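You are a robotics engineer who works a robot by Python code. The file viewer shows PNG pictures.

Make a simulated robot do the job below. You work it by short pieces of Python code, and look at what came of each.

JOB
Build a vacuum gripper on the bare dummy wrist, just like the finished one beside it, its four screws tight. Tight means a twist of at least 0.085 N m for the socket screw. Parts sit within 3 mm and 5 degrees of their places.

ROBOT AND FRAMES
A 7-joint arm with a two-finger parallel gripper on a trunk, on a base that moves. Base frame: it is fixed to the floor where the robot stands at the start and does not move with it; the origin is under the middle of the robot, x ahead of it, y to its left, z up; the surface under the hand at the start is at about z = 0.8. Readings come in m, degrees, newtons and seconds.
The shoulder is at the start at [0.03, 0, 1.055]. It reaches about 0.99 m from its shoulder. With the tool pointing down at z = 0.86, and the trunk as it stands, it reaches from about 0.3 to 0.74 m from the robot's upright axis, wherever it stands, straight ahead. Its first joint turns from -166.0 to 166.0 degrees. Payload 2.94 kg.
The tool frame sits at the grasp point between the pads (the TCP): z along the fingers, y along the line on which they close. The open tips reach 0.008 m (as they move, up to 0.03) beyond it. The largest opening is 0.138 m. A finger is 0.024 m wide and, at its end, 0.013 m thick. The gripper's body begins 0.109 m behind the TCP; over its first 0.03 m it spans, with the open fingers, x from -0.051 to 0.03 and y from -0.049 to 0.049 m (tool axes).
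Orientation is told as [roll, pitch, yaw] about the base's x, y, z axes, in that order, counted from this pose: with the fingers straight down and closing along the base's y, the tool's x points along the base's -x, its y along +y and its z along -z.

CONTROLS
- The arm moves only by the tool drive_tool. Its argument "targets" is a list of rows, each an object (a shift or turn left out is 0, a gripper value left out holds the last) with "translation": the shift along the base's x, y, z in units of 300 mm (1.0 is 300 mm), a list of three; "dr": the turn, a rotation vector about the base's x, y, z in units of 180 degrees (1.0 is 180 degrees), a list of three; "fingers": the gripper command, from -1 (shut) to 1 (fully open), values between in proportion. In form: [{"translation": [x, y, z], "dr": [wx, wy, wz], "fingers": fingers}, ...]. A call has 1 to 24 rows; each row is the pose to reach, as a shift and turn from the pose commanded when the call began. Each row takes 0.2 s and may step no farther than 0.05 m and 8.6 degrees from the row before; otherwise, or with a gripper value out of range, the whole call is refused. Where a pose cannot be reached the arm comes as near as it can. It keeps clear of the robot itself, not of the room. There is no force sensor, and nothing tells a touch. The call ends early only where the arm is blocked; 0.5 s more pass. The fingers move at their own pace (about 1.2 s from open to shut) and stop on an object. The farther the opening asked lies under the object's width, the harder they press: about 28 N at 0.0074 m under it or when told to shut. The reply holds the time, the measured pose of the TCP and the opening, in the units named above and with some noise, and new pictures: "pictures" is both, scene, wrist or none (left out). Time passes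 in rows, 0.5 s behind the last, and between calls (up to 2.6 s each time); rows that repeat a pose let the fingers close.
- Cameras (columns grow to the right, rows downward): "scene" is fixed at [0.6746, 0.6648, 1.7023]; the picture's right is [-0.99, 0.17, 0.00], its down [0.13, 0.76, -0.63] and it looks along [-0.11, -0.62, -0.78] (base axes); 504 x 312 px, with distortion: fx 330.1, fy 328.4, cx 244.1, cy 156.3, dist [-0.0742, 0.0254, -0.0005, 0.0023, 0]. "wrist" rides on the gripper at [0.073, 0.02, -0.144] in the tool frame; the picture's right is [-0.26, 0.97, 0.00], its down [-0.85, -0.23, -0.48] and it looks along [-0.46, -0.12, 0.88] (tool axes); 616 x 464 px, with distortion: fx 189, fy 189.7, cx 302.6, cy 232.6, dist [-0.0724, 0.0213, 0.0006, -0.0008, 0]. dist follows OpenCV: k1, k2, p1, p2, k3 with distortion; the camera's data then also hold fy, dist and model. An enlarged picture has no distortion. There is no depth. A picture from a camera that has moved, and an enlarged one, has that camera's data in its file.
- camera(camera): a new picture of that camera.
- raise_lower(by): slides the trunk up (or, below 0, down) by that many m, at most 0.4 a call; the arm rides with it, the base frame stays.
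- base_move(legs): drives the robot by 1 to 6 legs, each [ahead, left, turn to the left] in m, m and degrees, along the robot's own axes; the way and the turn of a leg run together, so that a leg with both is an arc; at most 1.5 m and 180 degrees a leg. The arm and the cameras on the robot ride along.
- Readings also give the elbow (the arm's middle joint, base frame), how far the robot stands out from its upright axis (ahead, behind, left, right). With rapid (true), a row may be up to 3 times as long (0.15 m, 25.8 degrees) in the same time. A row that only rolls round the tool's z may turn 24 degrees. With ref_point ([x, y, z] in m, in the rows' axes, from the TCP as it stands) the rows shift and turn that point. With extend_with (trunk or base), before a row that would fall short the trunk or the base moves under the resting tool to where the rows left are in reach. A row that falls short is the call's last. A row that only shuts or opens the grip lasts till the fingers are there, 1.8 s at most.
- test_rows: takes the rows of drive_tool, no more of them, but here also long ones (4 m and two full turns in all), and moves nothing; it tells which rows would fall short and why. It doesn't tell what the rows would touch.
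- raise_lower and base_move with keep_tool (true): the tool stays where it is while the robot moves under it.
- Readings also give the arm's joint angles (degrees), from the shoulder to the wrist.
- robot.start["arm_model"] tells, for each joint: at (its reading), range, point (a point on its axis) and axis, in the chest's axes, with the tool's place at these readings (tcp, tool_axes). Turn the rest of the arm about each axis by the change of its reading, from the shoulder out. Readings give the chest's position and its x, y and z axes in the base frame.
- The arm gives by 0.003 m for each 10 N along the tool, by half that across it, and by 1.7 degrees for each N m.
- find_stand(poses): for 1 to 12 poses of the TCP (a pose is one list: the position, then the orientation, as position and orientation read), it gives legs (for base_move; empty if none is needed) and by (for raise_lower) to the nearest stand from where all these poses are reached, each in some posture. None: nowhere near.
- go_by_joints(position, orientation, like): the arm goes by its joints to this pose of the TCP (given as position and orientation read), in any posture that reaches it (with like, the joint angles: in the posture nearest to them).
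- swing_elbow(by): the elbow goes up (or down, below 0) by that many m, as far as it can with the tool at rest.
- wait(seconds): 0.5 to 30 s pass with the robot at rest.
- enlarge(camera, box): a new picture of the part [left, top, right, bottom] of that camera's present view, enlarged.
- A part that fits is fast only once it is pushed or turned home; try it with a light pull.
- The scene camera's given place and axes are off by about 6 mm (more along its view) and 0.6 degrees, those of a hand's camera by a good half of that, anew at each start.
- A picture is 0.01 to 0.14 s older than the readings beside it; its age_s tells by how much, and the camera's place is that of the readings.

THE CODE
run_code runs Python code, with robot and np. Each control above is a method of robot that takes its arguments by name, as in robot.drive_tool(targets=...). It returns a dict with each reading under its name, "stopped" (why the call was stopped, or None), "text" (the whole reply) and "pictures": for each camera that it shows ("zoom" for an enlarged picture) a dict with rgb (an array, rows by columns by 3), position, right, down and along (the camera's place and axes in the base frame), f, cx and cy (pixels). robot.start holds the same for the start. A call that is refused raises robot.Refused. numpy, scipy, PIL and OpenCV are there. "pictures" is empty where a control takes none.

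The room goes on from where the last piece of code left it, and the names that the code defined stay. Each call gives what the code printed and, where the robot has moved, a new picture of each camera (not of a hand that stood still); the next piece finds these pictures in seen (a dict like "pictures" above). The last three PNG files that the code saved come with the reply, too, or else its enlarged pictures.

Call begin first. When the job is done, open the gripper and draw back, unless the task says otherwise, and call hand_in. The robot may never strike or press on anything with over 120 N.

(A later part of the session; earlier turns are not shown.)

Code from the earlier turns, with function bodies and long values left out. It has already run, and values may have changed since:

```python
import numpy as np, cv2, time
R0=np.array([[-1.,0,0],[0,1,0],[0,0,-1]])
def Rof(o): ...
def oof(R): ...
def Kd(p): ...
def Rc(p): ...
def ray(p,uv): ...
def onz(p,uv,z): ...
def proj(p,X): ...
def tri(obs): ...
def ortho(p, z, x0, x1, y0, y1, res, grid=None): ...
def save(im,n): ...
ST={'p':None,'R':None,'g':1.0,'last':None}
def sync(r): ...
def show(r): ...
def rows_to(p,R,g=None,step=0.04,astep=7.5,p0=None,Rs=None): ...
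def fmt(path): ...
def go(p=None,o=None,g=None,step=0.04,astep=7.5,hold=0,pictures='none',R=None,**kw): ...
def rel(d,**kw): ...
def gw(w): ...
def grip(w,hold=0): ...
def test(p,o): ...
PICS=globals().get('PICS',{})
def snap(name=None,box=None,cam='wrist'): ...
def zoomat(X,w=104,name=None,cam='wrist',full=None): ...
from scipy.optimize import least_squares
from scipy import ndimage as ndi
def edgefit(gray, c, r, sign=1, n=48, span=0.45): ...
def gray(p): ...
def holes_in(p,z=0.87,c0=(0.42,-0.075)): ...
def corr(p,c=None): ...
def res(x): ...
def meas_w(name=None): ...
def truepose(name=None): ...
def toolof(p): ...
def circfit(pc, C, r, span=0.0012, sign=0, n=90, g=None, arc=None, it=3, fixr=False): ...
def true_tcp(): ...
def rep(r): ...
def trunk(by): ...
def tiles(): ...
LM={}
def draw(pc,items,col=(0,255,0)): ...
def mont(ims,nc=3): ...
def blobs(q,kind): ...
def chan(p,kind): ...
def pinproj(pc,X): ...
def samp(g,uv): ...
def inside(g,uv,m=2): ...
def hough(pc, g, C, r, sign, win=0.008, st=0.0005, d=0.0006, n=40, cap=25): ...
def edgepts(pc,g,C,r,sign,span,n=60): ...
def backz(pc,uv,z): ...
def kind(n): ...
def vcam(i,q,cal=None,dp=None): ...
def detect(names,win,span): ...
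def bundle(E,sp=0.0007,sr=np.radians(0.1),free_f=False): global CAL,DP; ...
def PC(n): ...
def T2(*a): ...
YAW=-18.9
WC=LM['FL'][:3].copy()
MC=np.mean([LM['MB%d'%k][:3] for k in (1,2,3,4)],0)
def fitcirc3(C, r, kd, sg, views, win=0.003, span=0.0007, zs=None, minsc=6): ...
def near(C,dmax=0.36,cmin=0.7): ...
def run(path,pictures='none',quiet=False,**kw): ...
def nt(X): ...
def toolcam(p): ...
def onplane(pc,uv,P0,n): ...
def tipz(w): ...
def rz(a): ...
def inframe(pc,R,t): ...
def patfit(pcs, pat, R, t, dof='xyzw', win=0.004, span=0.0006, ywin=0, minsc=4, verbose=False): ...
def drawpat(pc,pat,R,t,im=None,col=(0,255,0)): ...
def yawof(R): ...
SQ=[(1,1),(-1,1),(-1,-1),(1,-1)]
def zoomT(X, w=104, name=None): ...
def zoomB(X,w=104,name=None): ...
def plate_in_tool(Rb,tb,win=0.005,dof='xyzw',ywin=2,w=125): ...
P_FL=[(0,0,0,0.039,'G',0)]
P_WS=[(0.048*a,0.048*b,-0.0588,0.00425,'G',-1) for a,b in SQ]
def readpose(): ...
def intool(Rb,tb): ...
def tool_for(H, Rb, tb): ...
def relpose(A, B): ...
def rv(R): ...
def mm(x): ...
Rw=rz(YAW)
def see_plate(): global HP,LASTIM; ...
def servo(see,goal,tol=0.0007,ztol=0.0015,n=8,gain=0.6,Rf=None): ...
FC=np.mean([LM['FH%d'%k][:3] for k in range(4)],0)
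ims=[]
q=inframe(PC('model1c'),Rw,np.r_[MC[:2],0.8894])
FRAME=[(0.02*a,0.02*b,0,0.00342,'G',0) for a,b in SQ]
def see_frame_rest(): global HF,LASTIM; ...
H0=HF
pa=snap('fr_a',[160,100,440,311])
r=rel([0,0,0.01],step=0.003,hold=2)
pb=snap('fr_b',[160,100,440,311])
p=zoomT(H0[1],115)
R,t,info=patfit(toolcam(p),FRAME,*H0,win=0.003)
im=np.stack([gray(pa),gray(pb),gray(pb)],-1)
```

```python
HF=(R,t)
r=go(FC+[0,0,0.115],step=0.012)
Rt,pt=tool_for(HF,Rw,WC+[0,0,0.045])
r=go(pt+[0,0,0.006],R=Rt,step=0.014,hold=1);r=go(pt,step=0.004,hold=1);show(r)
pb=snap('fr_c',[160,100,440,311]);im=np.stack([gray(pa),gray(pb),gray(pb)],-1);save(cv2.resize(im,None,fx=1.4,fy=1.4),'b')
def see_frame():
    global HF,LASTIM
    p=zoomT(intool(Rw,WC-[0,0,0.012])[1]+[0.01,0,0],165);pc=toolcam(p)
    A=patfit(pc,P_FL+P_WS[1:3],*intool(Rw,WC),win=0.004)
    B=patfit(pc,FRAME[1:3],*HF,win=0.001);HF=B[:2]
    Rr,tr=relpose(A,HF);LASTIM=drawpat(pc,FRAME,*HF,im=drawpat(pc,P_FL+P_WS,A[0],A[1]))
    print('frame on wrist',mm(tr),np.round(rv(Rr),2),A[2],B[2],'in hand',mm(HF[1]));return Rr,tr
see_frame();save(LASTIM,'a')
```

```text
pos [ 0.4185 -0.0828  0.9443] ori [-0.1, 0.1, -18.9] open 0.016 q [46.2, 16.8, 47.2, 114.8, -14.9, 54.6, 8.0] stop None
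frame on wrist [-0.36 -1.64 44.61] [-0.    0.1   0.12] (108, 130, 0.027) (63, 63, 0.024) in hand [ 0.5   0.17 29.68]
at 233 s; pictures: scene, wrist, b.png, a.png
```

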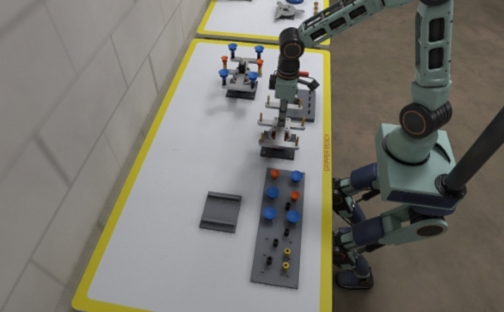

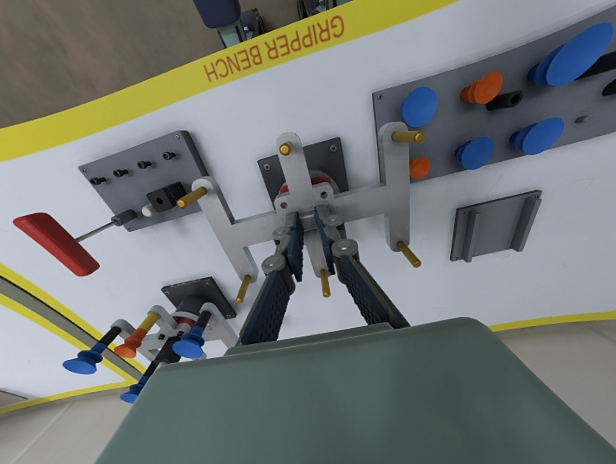

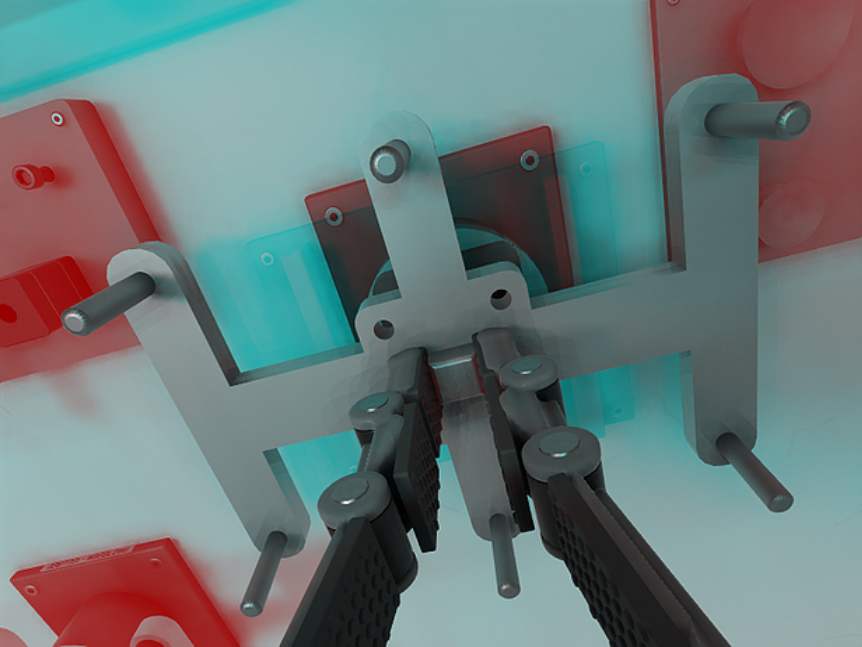

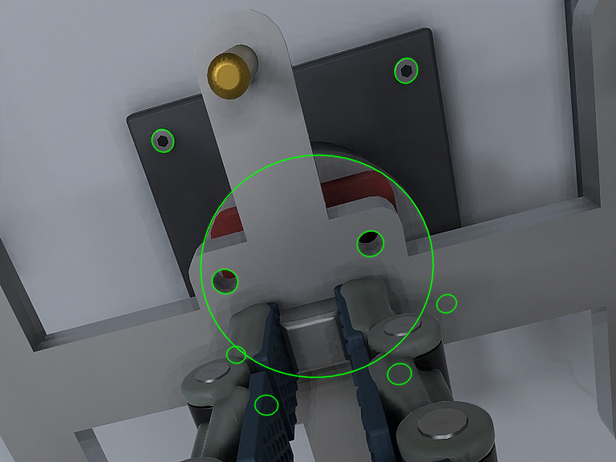

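```python
print(servo(see_frame,[0,0,0.029],tol=0.0006))
for dz in (0.005,0.004):
    r=rel([0,0,-dz],step=0.003,hold=1);Rr,tr=see_frame();print('   lag',mm(np.array(r['position'])-ST['p']))
save(LASTIM,'a')
```

```text
frame on wrist [-0.35 -1.63 44.59] [-0.    0.1   0.12] (107, 127, 0.026) (63, 63, 0.024) in hand [ 0.5   0.17 29.69]
frame on wrist [ 1.26  0.43 29.3 ] [-0.    0.1   0.13] (107, 136, 0.025) (70, 70, 0.024) in hand [ 0.44  0.11 29.94]
frame on wrist [ 0.27  0.26 27.78] [-0.    0.1   0.09] (107, 130, 0.026) (85, 85, 0.024) in hand [ 0.46  0.12 29.83]
True
frame on wrist [-0.13  0.18 22.64] [-0.    0.1   0.11] (108, 131, 0.029) (92, 92, 0.026) in hand [ 0.47  0.13 29.82]
   lag [ 0.19 -0.91 -0.53]
frame on wrist [-0.03  0.19 22.12] [-0.    0.1   0.13] (105, 129, 0.025) (92, 92, 0.046) in hand [ 0.47  0.14 29.83]
   lag [ 0.19 -0.91  3.07]
at 236 s; pictures: scene, wrist, a.png
```

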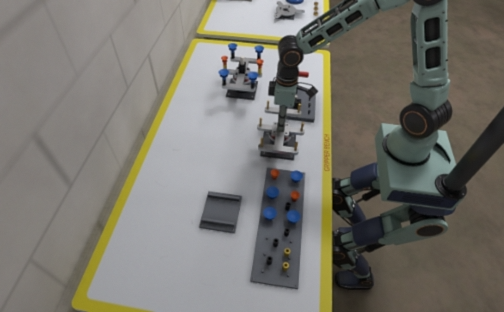

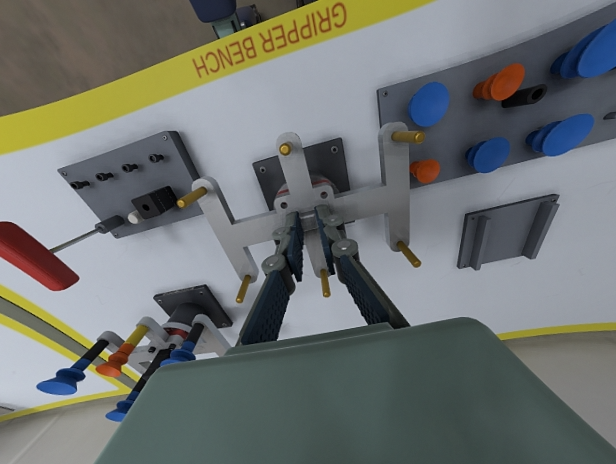

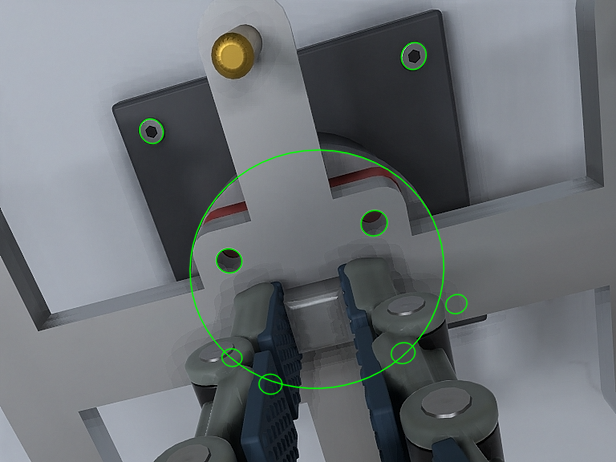

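```python
r=rel([0,0,0.002],hold=1);r=grip(0.028,hold=1);r=rel([0,0,0.05],step=0.012)
r=go(WC+Rw@[0.0775,-0.0146,0.085],[0,0,YAW],g=gw(0.10),hold=1);show(r)
p=zoomT(intool(Rw,WC+[0,0,0.01])[1],150);pc=toolcam(p)
A=patfit(pc,P_WS,*intool(Rw,WC),win=0.004);B=patfit(pc,FRAME,*intool(Rw,WC+[0,0,0.022]),win=0.003)
Rr,tr=relpose(A,B);print(mm(tr),rv(Rr),A[2],B[2])
save(p['rgb'],'a')
p=zoomT(B[1],90);q=inframe(toolcam(p),*B[:2]);print(q['position']);im=ortho(q,0,-0.03,0.03,-0.03,0.03,0.00007)
save((255*(im/255.)**0.55).astype(np.uint8),'b')
```

```text
pos [ 0.4854 -0.1211  0.9552] ori [0.1, 0.3, -18.7] open 0.0996 q [39.1, 28.5, 43.8, 97.6, -21.6, 63.2, 10.7] stop None
[ 0.18 -0.17 22.38] [ 0.     -0.     -0.0478] (130, 148, 0.053) (170, 170, 0.023)
[-0.0003 -0.0031  0.2085]
at 240 s; pictures: scene, wrist, a.png, b.png
```

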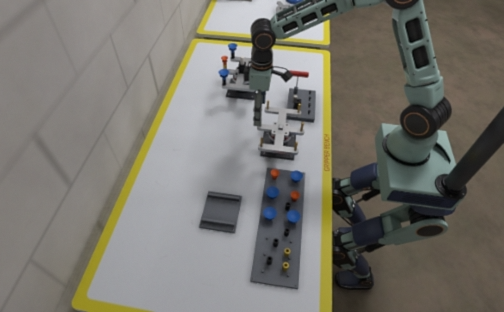

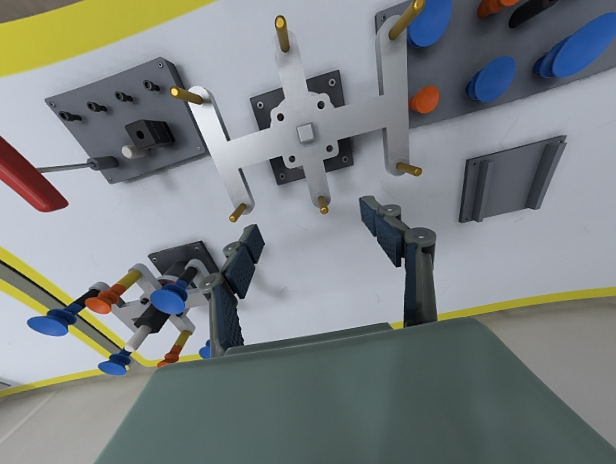

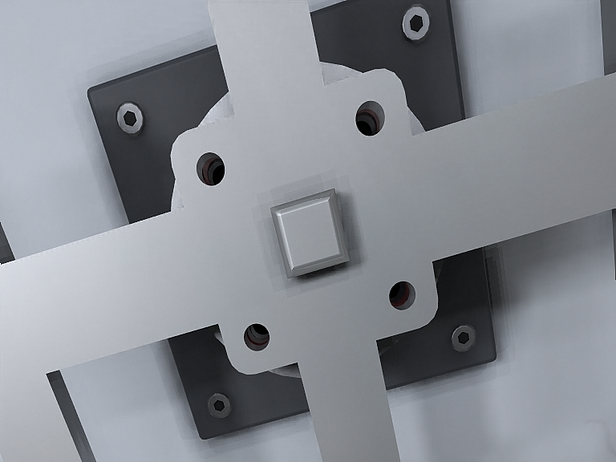

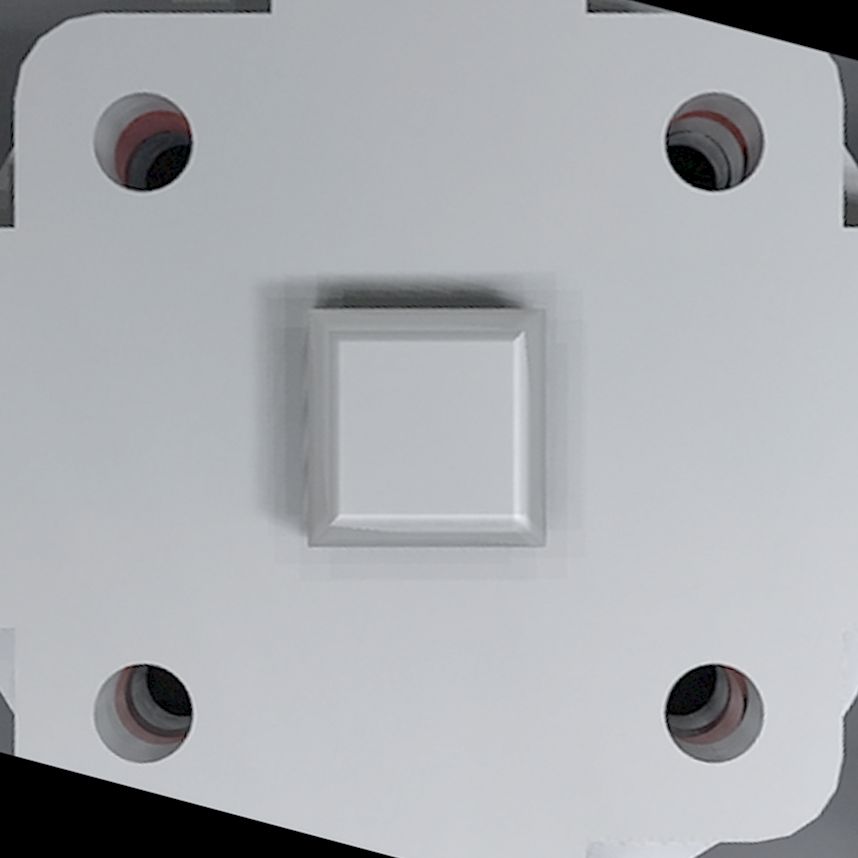

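```python
FT=WC+[0,0,0.022]
SCR=[np.array([0.272,-0.2036,0.836])-rz(YAW)[:,1]*0.04*k for k in range(4)]
go([0.42,-0.12,1.0],g=gw(0.022))
go(SCR[0]+[0,0,0.14],[0,0,YAW])
r=go(SCR[0]+[0,0,0.06],hold=1,step=0.02);show(r)
p=zoomB(SCR[0]-[0,0,0.005],50,'s1a');save((255*(p['rgb']/255.)**0.6).astype(np.uint8),'a')
p=zoomB(SCR[1]-[0,0,0.005],170,'s1b');save((255*(p['rgb']/255.)**0.6).astype(np.uint8),'b')
```

```text
pos [ 0.2692 -0.2033  0.8975] ori [0.0, 0.1, -18.8] open 0.0225 q [68.4, 13.9, 39.1, 125.7, -12.7, 44.3, -21.6] stop None
at 243 s; pictures: scene, wrist, a.png, b.png
```

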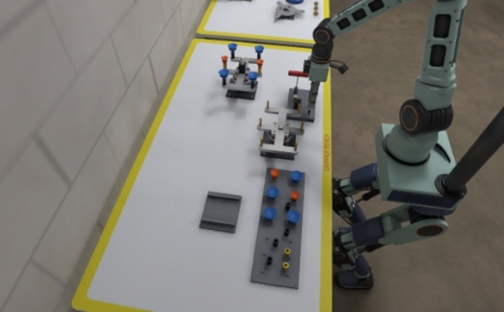

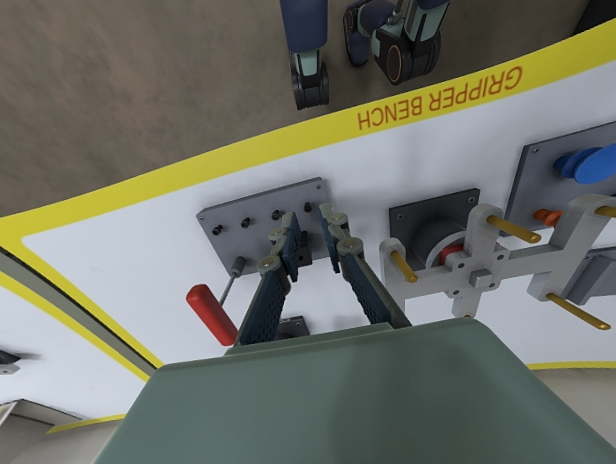

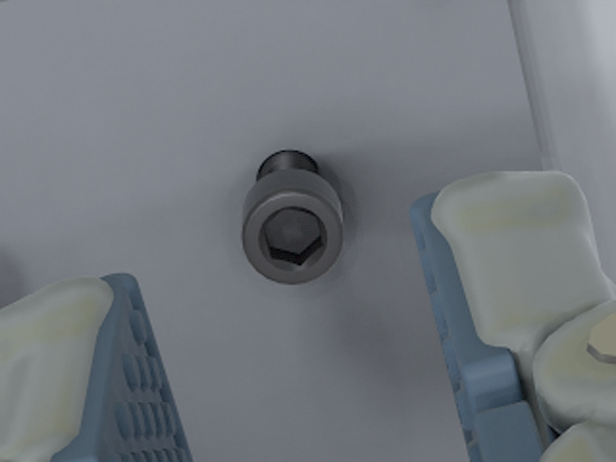

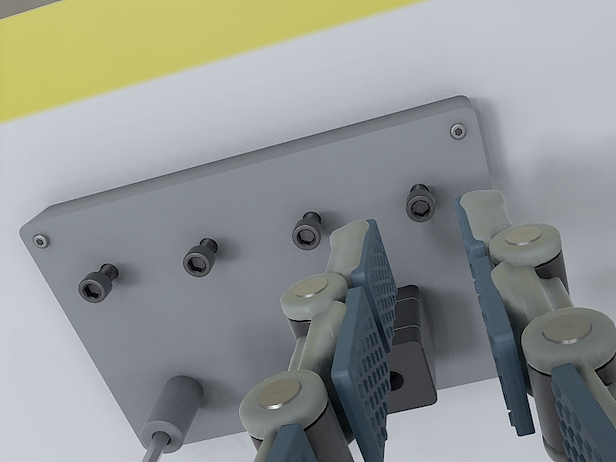

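```python
def W2(X): return mm(Rw.T@(np.array(X)/ (1000 if abs(X[2])>10 else 1)-WC))
TS=[[0.2606,-0.1809,0.8211]]
TS+=[np.array(TS[0])+Rw@[0,-0.156,0],np.array(TS[0])+Rw@[0.096,0,0],np.array(TS[0])+Rw@[0.096,-0.156,0]]
for C in TS:
    C=np.array(C);o=fitcirc3(C,0.003,'G',-1,near(C,0.42,0.6),minsc=3);print('tray screw',o,W2(o[0][:3]) if o else '')
for C in SCR:
    o=fitcirc3(C,0.005,'G',1,near(C,0.36,0.7),minsc=3);print('head',o,W2(o[0][:3]) if o else '')
    o=fitcirc3(C,0.0032,'G',1,near(C,0.36,0.7),minsc=3);print('  sock',o,W2(o[0][:3]) if o else '')
C=np.array([0.3093,-0.2404,0.8604]);o=fitcirc3(C,0.0045,'G',1,near(C,0.4,0.7),minsc=3);print('ej hole',o,W2(o[0][:3]))
C=np.array([0.3068,-0.2791,0.850]);o=fitcirc3(C,0.006,'G',-1,near(C,0.4,0.7),minsc=3);print('sil',o,W2(o[0][:3]))
C=np.array([0.2893,-0.3311,0.8493]);o=fitcirc3(C,0.008,'G',0,near(C,0.4,0.7),minsc=3);print('holder',o,W2(o[0][:3]))
for a,b in SQ:
    C=np.r_[MC[:2],0.8974]+Rw@[0.02*a,0.02*b,0];o=fitcirc3(C,0.0032,'G',1,near(C,0.36,0.7),minsc=3,win=0.002);print('model screw',o)
```

```text
tray screw (array([ 259.7 , -182.13,  820.86,    2.2 ]), 8, np.float64(0.043)) [-118.04 -147.09  -48.54]
tray screw None 
tray screw (array([ 350.44, -213.21,  820.62,    2.21]), 10, np.float64(0.057)) [ -22.13 -147.1   -48.78]
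tray screw (array([ 299.96, -360.95,  820.49,    2.19]), 5, np.float64(0.052)) [ -22.03 -303.23  -48.91]
head (array([ 270.91, -204.98,  834.77,    5.09]), 4, np.float64(0.067)) [-100.03 -165.08  -34.63]
  sock (array([ 270.92, -204.94,  835.08,    3.23]), 4, np.float64(0.042)) [-100.04 -165.04  -34.32]
head (array([ 257.96, -242.79,  834.85,    5.05]), 3, np.float64(0.052)) [-100.04 -205.04  -34.55]
  sock (array([ 257.91, -242.82,  835.08,    3.24]), 3, np.float64(0.066)) [-100.08 -205.09  -34.32]
head None 
  sock None 
head None 
  sock None 
ej hole (array([ 308.79, -242.19,  859.61,    4.23]), 8, np.float64(0.066)) [ -52.14 -188.01   -9.79]
sil (array([ 306.35, -280.75,  850.2 ,    6.39]), 6, np.float64(0.13)) [ -41.96 -225.28  -19.2 ]
holder (array([ 288.74, -332.42,  849.18,    7.93]), 7, np.float64(0.142)) [ -41.89 -279.87  -20.22]
model screw (array([ 521.04, -401.42,  896.93,    2.89]), 6, np.float64(0.142))
model screw (array([ 483.04, -388.64,  896.18,    3.13]), 7, np.float64(0.12))
model screw (array([ 469.95, -426.37,  897.12,    3.07]), 6, np.float64(0.145))
model screw (array([ 509.36, -441.12,  895.72,    3.45]), 3, np.float64(0.178))
at 243 s; pictures: none, as the robot has not moved
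```

```python
P_TT=[(-0.11805,-0.1471,-0.0487,0.0022,'G',-1),(-0.0221,-0.1471,-0.0487,0.0022,'G',-1),(-0.02205,-0.3032,-0.0487,0.0022,'G',-1),(-0.11803,-0.3032,-0.0487,0.0022,'G',-1)]
SW=[np.array([-0.10004,-0.16505-0.04*k,-0.0344]) for k in range(4)]
def P_head(c): return [(c[0],c[1],c[2],0.00323,'G',1),(c[0],c[1],c[2]-0.0003,0.00505,'G',1)]
def wb(x): return WC+Rw@np.array(x)
def gam(im,g=0.6): return (255*(im/255.)**g).astype(np.uint8)
LEFT=[0,1,2,3]
def see_tray():
    global LASTIM,WT
    R,t=intool(Rw,WC)
    p=zoomT(R@[-0.10,-0.22,-0.04]+t,215);pc=toolcam(p)
    pat=[P_TT[0],P_TT[3]]+sum([P_head(SW[k]) for k in LEFT],[])
    # turn about the tray, not the wrist
    c=np.array([-0.10,-0.22,-0.04]);pat=[(q[0]-c[0],q[1]-c[1],q[2]-c[2],*q[3:]) for q in pat]
    R,t2,info=patfit(pc,pat,R,t+R@c,win=0.004,span=0.0005);LASTIM=gam(drawpat(pc,pat,R,t2));t=t2-R@c
    WT=(R,t);tr=-R.T@t;print('tcp in wrist frame',mm(tr),info);return R.T,tr
k=0
print(servo(see_tray,SW[k]+[0,0,0.036],tol=0.0012,ztol=0.003))
print(servo(see_tray,SW[k]+[0,0,0.0222],tol=0.0007,ztol=0.0008));save(LASTIM,'a')
```

```text
tcp in wrist frame [-101.25 -164.33   28.2 ] (295, 358, 0.079)
tcp in wrist frame [ -99.53 -163.83   -0.54] (265, 358, 0.079)
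tcp in wrist frame [ -99.17 -164.55    1.52] (255, 353, 0.08)
True
tcp in wrist frame [ -99.17 -164.55    1.52] (259, 354, 0.081)
tcp in wrist frame [-100.02 -166.21  -11.15] (213, 303, 0.083)
tcp in wrist frame [ -99.55 -165.52  -11.97] (201, 306, 0.098)
True
at 247 s; pictures: scene, wrist, a.png
```

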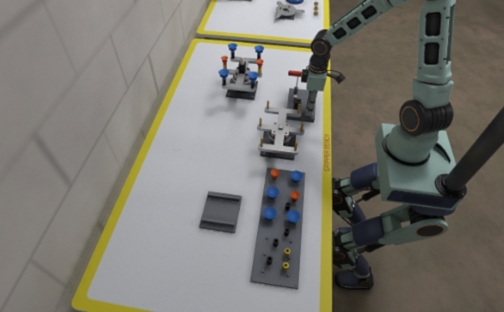

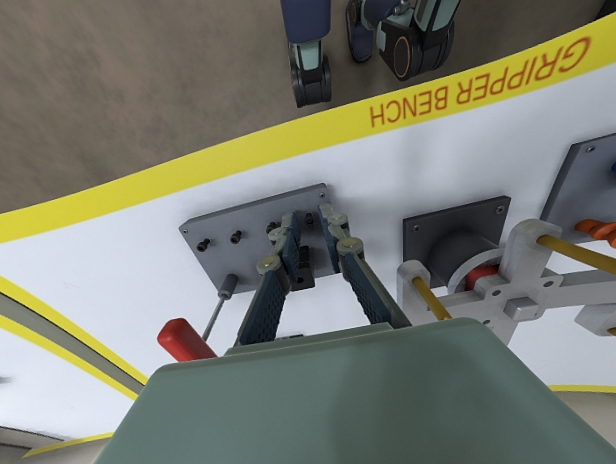

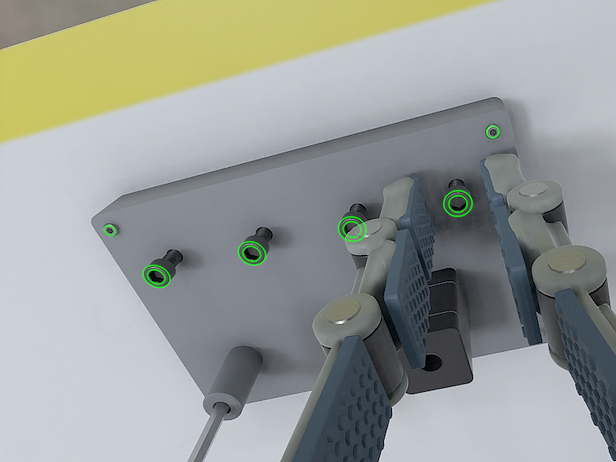

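```python
r=go(g=-1,hold=2);show(r)
see_tray();hz=(WT[0]@SW[k]+WT[1]);print('head in tool',mm(hz))
p=zoomT(hz+[0,0,0.012],50,'sh0');a=gam(p['rgb'])
r=rel([0,0,0.04],step=0.005,hold=1);show(r)
r=go(wb([-0.10,-0.12,0.09]),hold=1)
p=zoomT(hz+[0,0,0.012],50,'sh1');save(np.hstack([a,gam(p['rgb'])]),'a')
p=snap('shs',None,'scene');Rt,pt=readpose();p=zoomat(pt+Rt@hz,40,cam='scene');save(p['rgb'],'b')
```

```text
pos [ 0.2711 -0.2055  0.8574] ori [0.0, 0.2, -18.7] open 0.0099 q [64.6, 19.4, 35.5, 127.2, -18.3, 38.4, -16.6] stop None
tcp in wrist frame [ -99.55 -165.6   -12.  ] (209, 322, 0.102)
head in tool [ 0.41  0.55 22.4 ]
pos [ 0.2716 -0.2044  0.8976] ori [0.0, 0.2, -18.7] open 0.0099 q [67.2, 14.1, 38.0, 125.3, -12.6, 44.3, -21.6] stop None
at 251 s; pictures: scene, wrist, a.png, b.png
```

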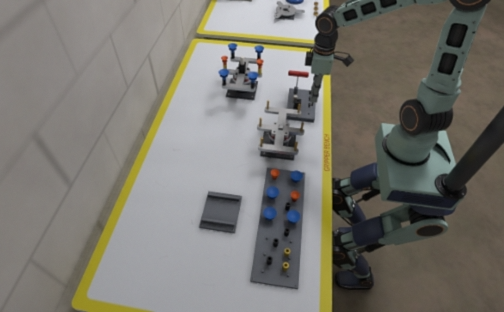

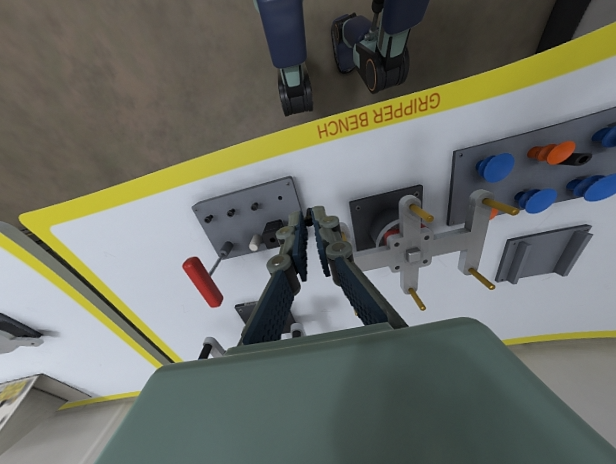

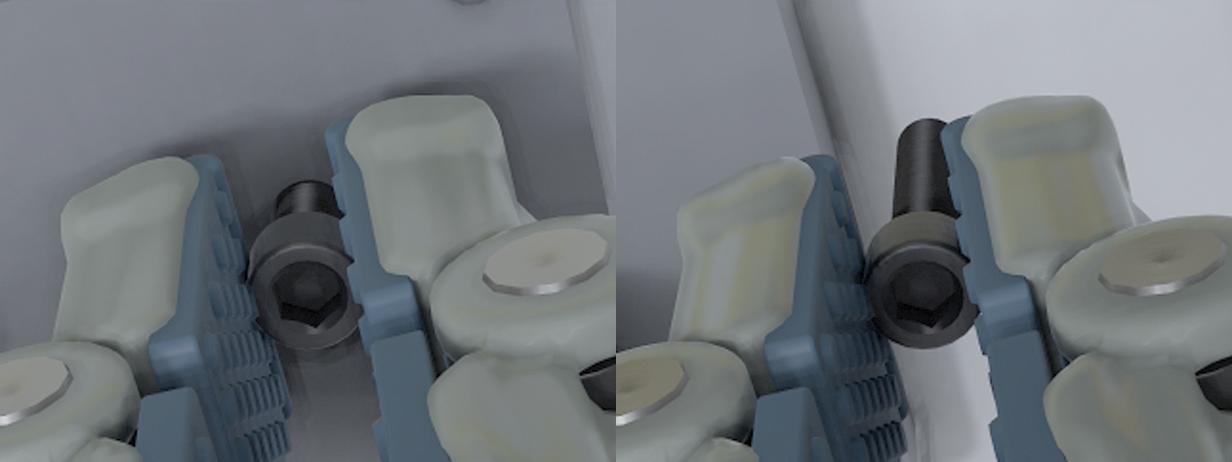

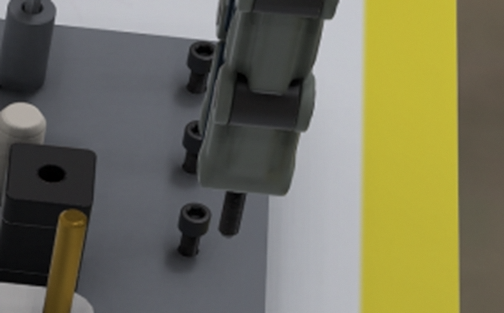

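```python
UP=R0.T.copy()   # an upright thing in the frame of an upright tool
pc=toolcam(PICS['sh1'])
HEAD=P_head([0,0,0])
R,t,info=patfit(pc,HEAD,UP,hz,dof='xy',win=0.0015,span=0.0004);print(mm(t),info)
im=gam(pc['rgb']);im=cv2.resize(im,None,fx=2,fy=2,interpolation=cv2.INTER_CUBIC)
def up(pc,s):
    q=dict(pc);q['f']=pc['f']*s;q['cx']=(pc['cx']+.5)*s-.5;q['cy']=(pc['cy']+.5)*s-.5;q['rgb']=cv2.resize(gam(pc['rgb']),None,fx=s,fy=s,interpolation=cv2.INTER_CUBIC);return q
q=up(pc,2);im=drawpat(q,HEAD+[(0,0,-0.006,0.005)],R,t)
for L,c in [(0.025,(255,0,0)),(0.030,(0,0,255))]: im=drawpat(q,[(0,0,-0.006-L,0.003)],R,t,im=im,col=c)
save(im[150:800,350:900],'a')
```

```text
[-0.17 -0.08 22.4 ] (45, 59, 0.058)
at 251 s; pictures: a.png
```

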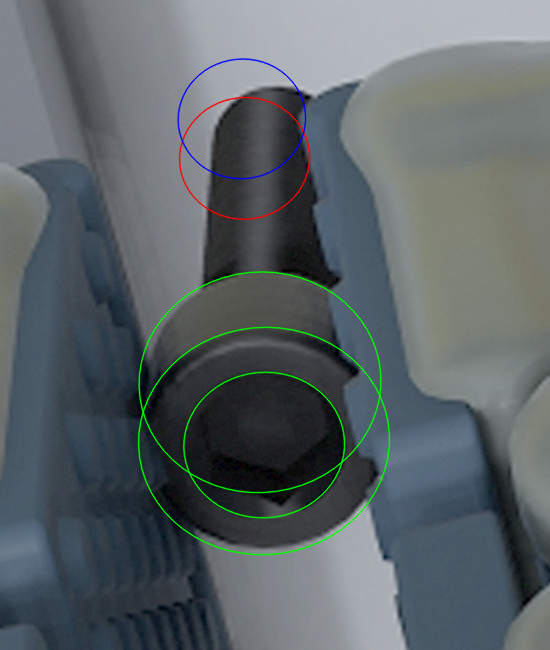

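```python
lib13=r'''
def rays(pc,uv):
    D=np.stack([(uv[...,0]-pc['cx'])/pc['f'],(uv[...,1]-pc['cy'])/pc['f'],np.ones(uv.shape[:-1])],-1)@Rc(pc)
    return D/np.linalg.norm(D,axis=-1,keepdims=True)
def side_edges(pc,g,A,B,r,side,sign,span=0.0015,n=30):
    # edge points along one side of a cylinder from A to B; sign=+1: brighter outside
    A=np.array(A,float);B=np.array(B,float);d=(B-A)/np.linalg.norm(B-A)
    Pm=A+np.linspace(0,1,n)[:,None]*(B-A);s=np.cross(d,Pm[0]-pc['position']);s=side*s/np.linalg.norm(s)
    rs=r+np.linspace(-span,span,61);uv=pinproj(pc,Pm[:,None,:]+rs[None,:,None]*s)
    v=ndi.map_coordinates(g,[uv[...,1],uv[...,0]],order=3,mode='nearest')
    dv=np.gradient(v,axis=1)/np.maximum(np.linalg.norm(np.gradient(uv,axis=1),axis=2),1e-6);dv=np.abs(dv) if sign==0 else dv*sign
    k=dv.argmax(1);ar=np.arange(n);ok=inside(g,uv).all(1)&(k>0)&(k<60)
    return uv[ar,k][ok],dv[ar,k][ok]
def linedist(pc,uv,A,B):
    # signed distance of pixel rays from the line AB (sign as side in side_edges)
    A=np.array(A,float);d=np.array(B)-A;d=d/np.linalg.norm(d);V=rays(pc,uv);nrm=np.cross(d,V);nrm/=np.linalg.norm(nrm,axis=1,keepdims=True)
    return nrm@(pc['position']-A)
def dots(im,uv,s=1,col=(255,0,0)):
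    for u,v in uv: cv2.circle(im,(int(round((u+.5)*s-.5)),int(round((v+.5)*s-.5))),1,col,-1)
    return im
def up(pc,s,g=0.6):
    q=dict(pc);q['f']=pc['f']*s;q['cx']=(pc['cx']+.5)*s-.5;q['cy']=(pc['cy']+.5)*s-.5;q['rgb']=cv2.resize((255*(pc['rgb']/255.)**g).astype(np.uint8),None,fx=s,fy=s,interpolation=cv2.INTER_CUBIC);return q
'''
open('lib.py','a').write(lib13); exec(lib13)
r=go([0.46,0.06,1.12],[0,0,-17],hold=1)
SF=snap(None,None,'scene');Rt,pt=readpose();X=pt+Rt@[0,0,0.042]
ps=zoomat(X,36,cam='scene',full=SF);save(gam(ps['rgb'],0.7),'a');print(ps['f'],np.linalg.norm(X-ps['position']))
p=zoomT([0,0,0.036],44,'sh2');save(up(p,2)['rgb'],'b')
```

```text
4602.0 0.8953930623894125
at 253 s; pictures: scene, wrist, a.png, b.png
```

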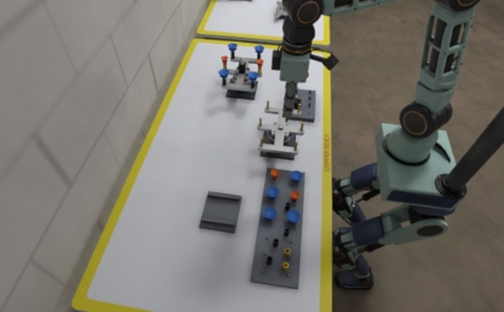

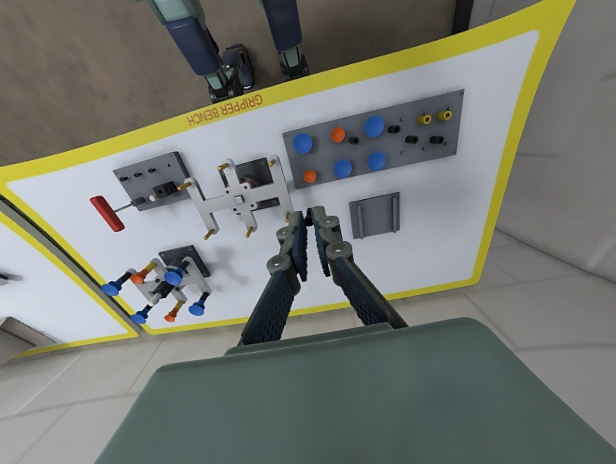

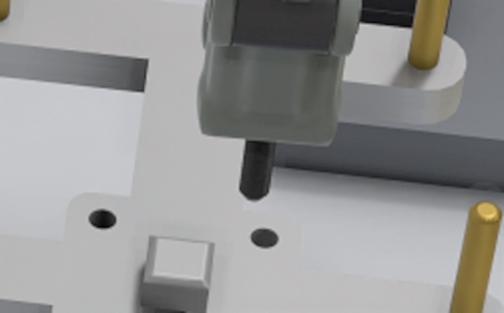

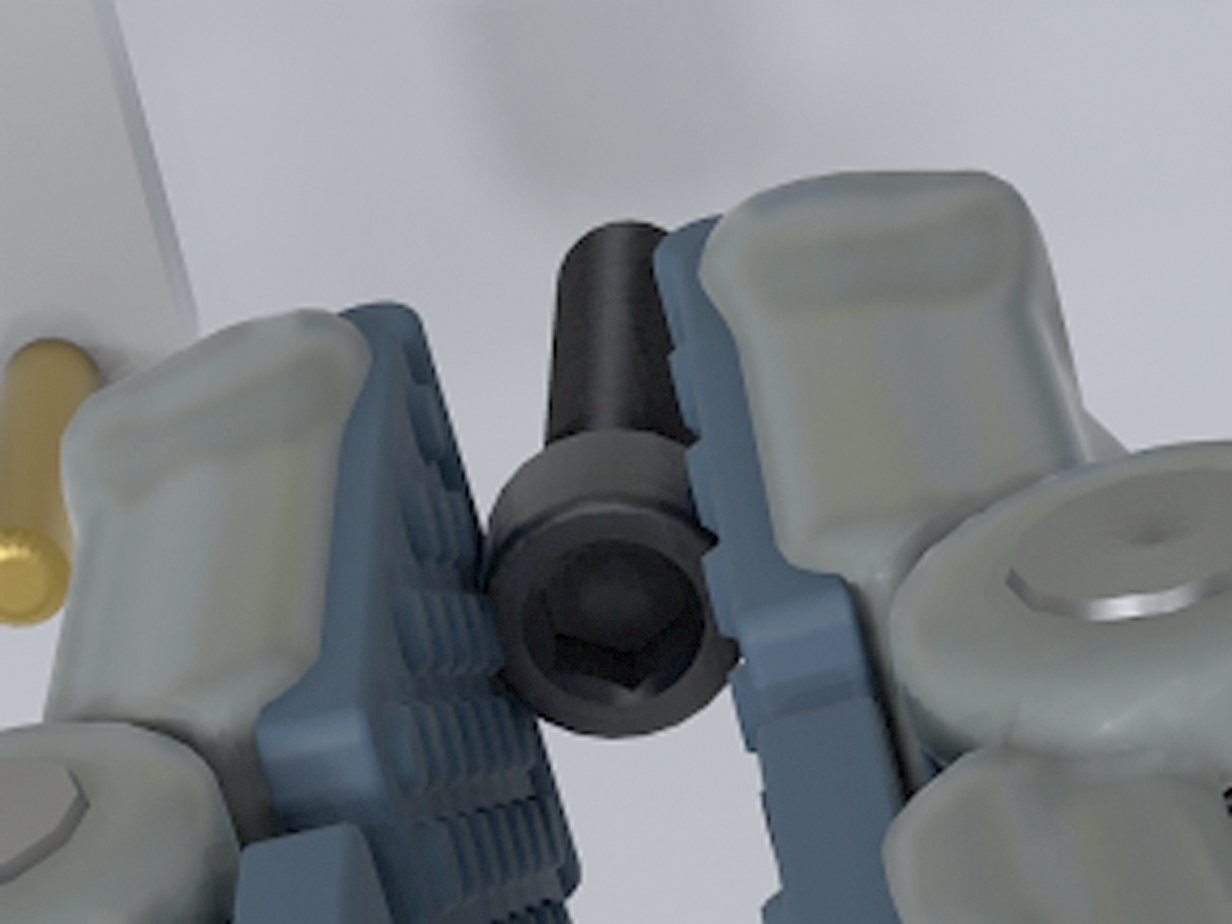

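```python
g=chan(ps,'G');Rt,pt=readpose();A=pt+Rt@[0,0,0.0425];B=pt+Rt@[0,0,0.052]
print(pinproj(ps,A),pinproj(ps,B))
gg=gray(ps).astype(float);cs=[]
for v in range(172,186): 
    row=gg[v,225:290];w=np.clip((np.median(np.r_[row[:8],row[-8:]])*0.75-row),0,40)/40;cs.append((v,225+(w*np.arange(65)).sum()/w.sum(),w.sum()))
print(np.round(cs,1).T)
def fit_screw(pc,hz,L=0.0265,show=None):
    g=chan(pc,'G');c=np.array(hz,float)
    # head: socket circle plus the free arcs of the rim
    c,sc=hough(inframe(pc,UP,np.zeros(3)),g,UP.T@c,0.00323,1,0.0015,0.0001,d=0.0003,cap=8);c=UP@c
    q=inframe(pc,UP,c);uv1,s1=edgepts(q,g,[0,0,0],0.00323,1,0.0004)
    uv2,s2=edgepts(q,g,[0,0,-0.0005],0.005,1,0.0007);P=backz(q,uv2,-0.0005);uv2=uv2[P[:,0]>0.003]
    P1=backz(q,uv1,0)[:,:2];P2=backz(q,uv2,-0.0005)[:,:2]
    s=least_squares(lambda x:np.r_[np.linalg.norm(P1-x,axis=1)-0.00323,np.linalg.norm(P2-x,axis=1)-0.005]*1e3,[0,0],loss='cauchy',f_scale=0.08,x_scale=1e-3)
    c=c+UP@np.r_[s.x,0];tip=c+[0,0,0.006+L]
    for it in range(3):
        sp=[0.002,0.0008,0.0005][it]
        ul,sl=side_edges(pc,g,c+(tip-c)*0.5,c+(tip-c)*0.95,0.003,SIDE,1,sp)
        q=inframe(pc,UP,tip);ut,st=edgepts(q,g,[0,0,0],0.003,1,sp,n=90);P=backz(q,ut,0);an=np.degrees(np.arctan2(P[:,1],P[:,0]))%360
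        ok=(an>178)&(an<262)&(st>0.5*np.percentile(st,85));ut=ut[ok]
        def f(x):
            T=tip+np.r_[x,0];q=inframe(pc,UP,T)
            return np.r_[np.abs(linedist(pc,ul,c,T))-0.003,np.linalg.norm(backz(q,ut,0)[:,:2],axis=1)-0.003]*1e3
        s=least_squares(f,[0,0],loss='cauchy',f_scale=0.08,x_scale=1e-3);tip=tip+np.r_[s.x,0]
    q=up(pc,2);im=drawpat(q,HEAD,UP,c);im=drawpat(q,[(0,0,0,0.003)],UP,tip,im=im);dots(im,ul,2);dots(im,ut,2)
    return c,tip,(len(ul),len(ut),round(float(np.median(np.abs(s.fun))),3)),im
SIDE=1
pc=toolcam(PICS['sh2']);A=np.array([0,0,0.03]);s_=np.cross([0,0,1],A-pc['position']);SIDE=-1 if s_[1]>0 else 1
c,tip,info,im=fit_screw(pc,hz);print(mm(c),mm(tip),info);save(im[100:800,350:900],'a')
```

```text
[256.9163 156.4162] [252.2083 191.684 ]
[[172.  173.  174.  175.  176.  177.  178.  179.  180.  181.  182.  183.  184.  185. ]
 [260.8 260.2 259.3 258.7 258.  257.3 256.6 255.6 255.3 255.2 255.  254.9 254.7 254.6]
 [ 36.8  35.8  34.4  33.9  32.9  32.1  31.4  30.9  30.8  30.6  30.8  30.9  30.9  30.9]]
[-0.07 -0.1  22.4 ] [-0.56  1.52 54.9 ] (30, 21, 0.026)
at 253 s; pictures: a.png
```

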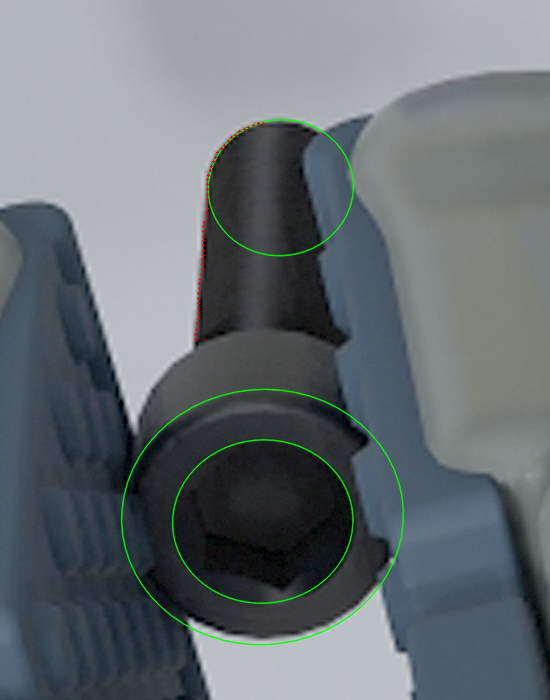

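```python
FOFF=np.array([0.0001,-0.0001,0.022])
HOLES=[FOFF+[0.02*a,0.02*b,0] for a,b in SQ]
P_FH=[(h[0],h[1],h[2],0.00342,'G',0) for h in HOLES]
FILLED=[]
def see_asm(w=150,win=0.004):
    global LASTIM,WT,LASTPC
    R,t=intool(Rw,WC)
    p=zoomT(R@[-0.012,0,-0.005]+t,w);pc=toolcam(p);LASTPC=pc
    pat=P_WS+[P_FH[i] for i in range(4) if i not in FILLED]+P_FL
    R,t,info=patfit(pc,pat,R,t,win=win,span=0.0005);LASTIM=gam(drawpat(pc,pat,R,t),0.8);WT=(R,t)
    return R,t,info
def axis_frame(a,b):
    # frame with z from b (low) up to a, x near the upright tool's
    z=np.array(a)-b;z=z/np.linalg.norm(z);x=UP[:,0]-z*(UP[:,0]@z);x/=np.linalg.norm(x);return np.stack([x,np.cross(z,x),z],1)
Hs=(axis_frame(c,tip),tip+(tip-c)/np.linalg.norm(tip-c)*0.002)
def see_tip():
    R,t,info=see_asm();Rr,tr=relpose((R,t),Hs);print('tip',mm(tr-HOLES[hole]),np.round(rv(Rr),1),info);return Rr,tr
hole=0
Rt,pt=tool_for(Hs,Rw,wb(HOLES[hole]+[0,0,0.012]))
go(pt+[0,0,0.05],R=Rt);r=go(pt,step=0.015,hold=1)
print(servo(see_tip,HOLES[hole]+[0,0,0.003],tol=0.0005,ztol=0.001));save(LASTIM,'a')
p=zoomT([0,0,0.045],50);save(gam(p['rgb']),'b')
```

```text
tip [-0.78 -0.14 10.96] [ 0.2 -0.1  0.2] (289, 327, 0.041)
tip [-0.23 -0.47  2.79] [ 0.2 -0.2  0.2] (294, 330, 0.04)
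tip [ 0.8  -0.44  2.76] [ 0.2 -0.1  0.2] (306, 342, 0.041)
tip [0.55 0.67 3.99] [ 0.2 -0.2  0.2] (315, 345, 0.04)
tip [-0.25 -0.54  4.02] [ 0.2 -0.2  0.2] (314, 334, 0.04)
tip [-0.47  1.01  3.01] [ 0.2 -0.2  0.2] (312, 342, 0.04)
tip [0.52 0.2  3.53] [ 0.2 -0.1  0.2] (301, 343, 0.059)
tip [0.34 0.01 3.61] [ 0.2 -0.2  0.2] (324, 349, 0.041)
True
at 259 s; pictures: scene, wrist, a.png, b.png
```

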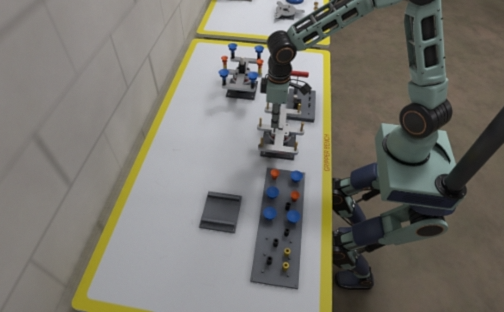

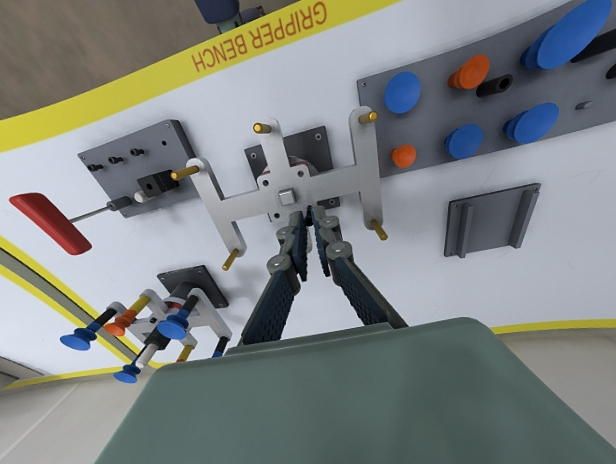

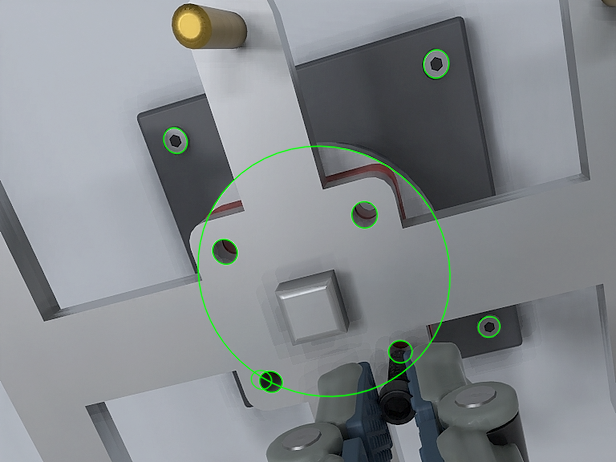

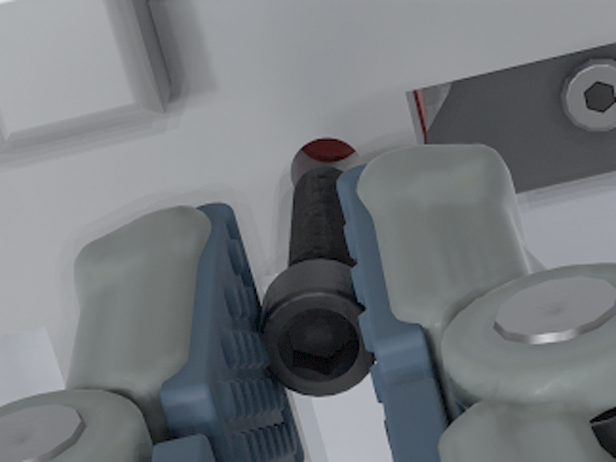

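```python
ims=[gam(p['rgb'])]
for dz in (0.008,0.006,0.005):
    r=rel([0,0,-dz],step=0.003,hold=1);Rr,tr=see_tip();print('  lag',mm(np.array(r['position'])-ST['p']))
    p=zoomT([0,0,0.045],50);ims.append(gam(p['rgb']))
    e=tr-HOLES[hole]
    if np.hypot(*e[:2])>0.0015: break
save(mont(ims,2),'a')
```

```text
tip [ 0.72 -1.22 -7.17] [0.2 0.  0.1] (244, 310, 0.064)
  lag [-0.41 -1.77 -0.49]
tip [  0.39  -1.18 -12.53] [0.2 0.  0.2] (256, 328, 0.079)
  lag [ 0.19 -0.37 -1.29]
tip [  0.5   -0.78 -17.35] [ 0.2 -0.1  0.2] (283, 319, 0.059)
  lag [-1.21 -0.37 -1.59]
at 262 s; pictures: scene, wrist, a.png
```

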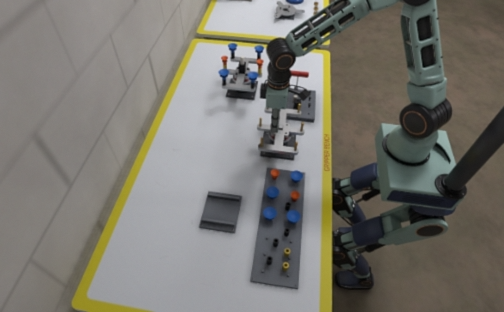

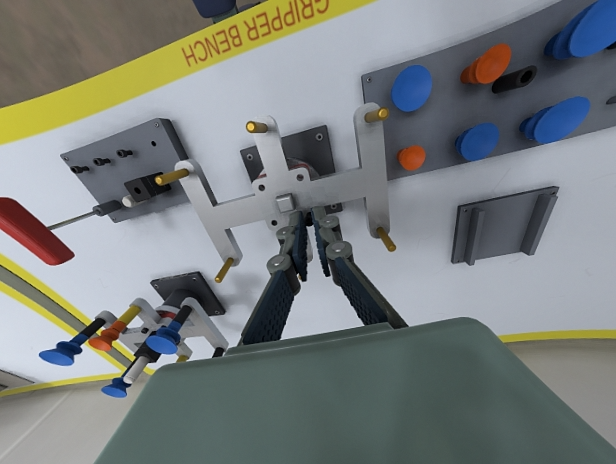

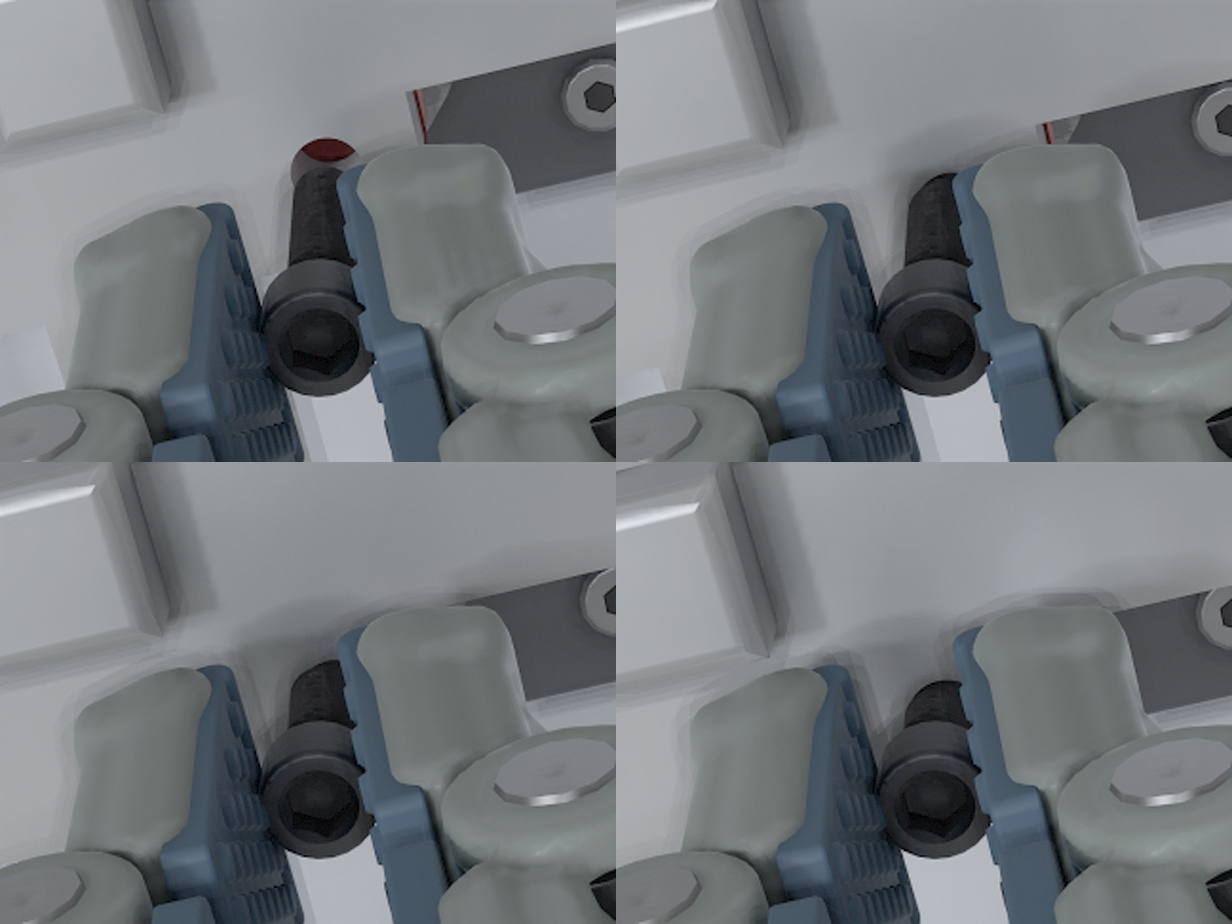

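```python
r=grip(0.017,hold=2);r=rel([0,0,0.03],step=0.008)
FILLED.append(0);LEFT.remove(0)
r=go(wb([0.0,0.0,0.075]),[0,0,YAW],g=gw(0.08),hold=1)
R,t,info=see_asm();print(info)
def head_on_axis(h,pc=None,zs=np.arange(0.003,0.022,0.00025),show=True):
    # height of a screw head that stands in hole h (from one oblique picture)
    R,t=WT
    if pc is None: pc=toolcam(zoomT(R@(HOLES[h]+[0,0,0.01])+t,50))
    q=inframe(pc,R,t);g=chan(pc,'G');an=np.linspace(0,2*np.pi,60,endpoint=False);U=np.stack([np.cos(an),np.sin(an),0*an],1);sc=[]
    for z in zs:
        C=HOLES[h]+[0,0,z];sc.append(np.clip(samp(g,pinproj(q,C+U*0.0036))-samp(g,pinproj(q,C+U*0.0029)),-15,15).mean())
    z=zs[int(np.argmax(sc))]
    im=drawpat(up(pc,1.5),P_head(HOLES[h]+[0,0,z])+[P_FH[h]],R,t)
    return z,max(sc),im
z,sc,im=head_on_axis(0);print(z,sc);save(im,'a');save(LASTIM,'b')
```

```text
(246, 290, 0.062)
0.010500000000000006 14.134372
at 265 s; pictures: scene, wrist, a.png, b.png
```

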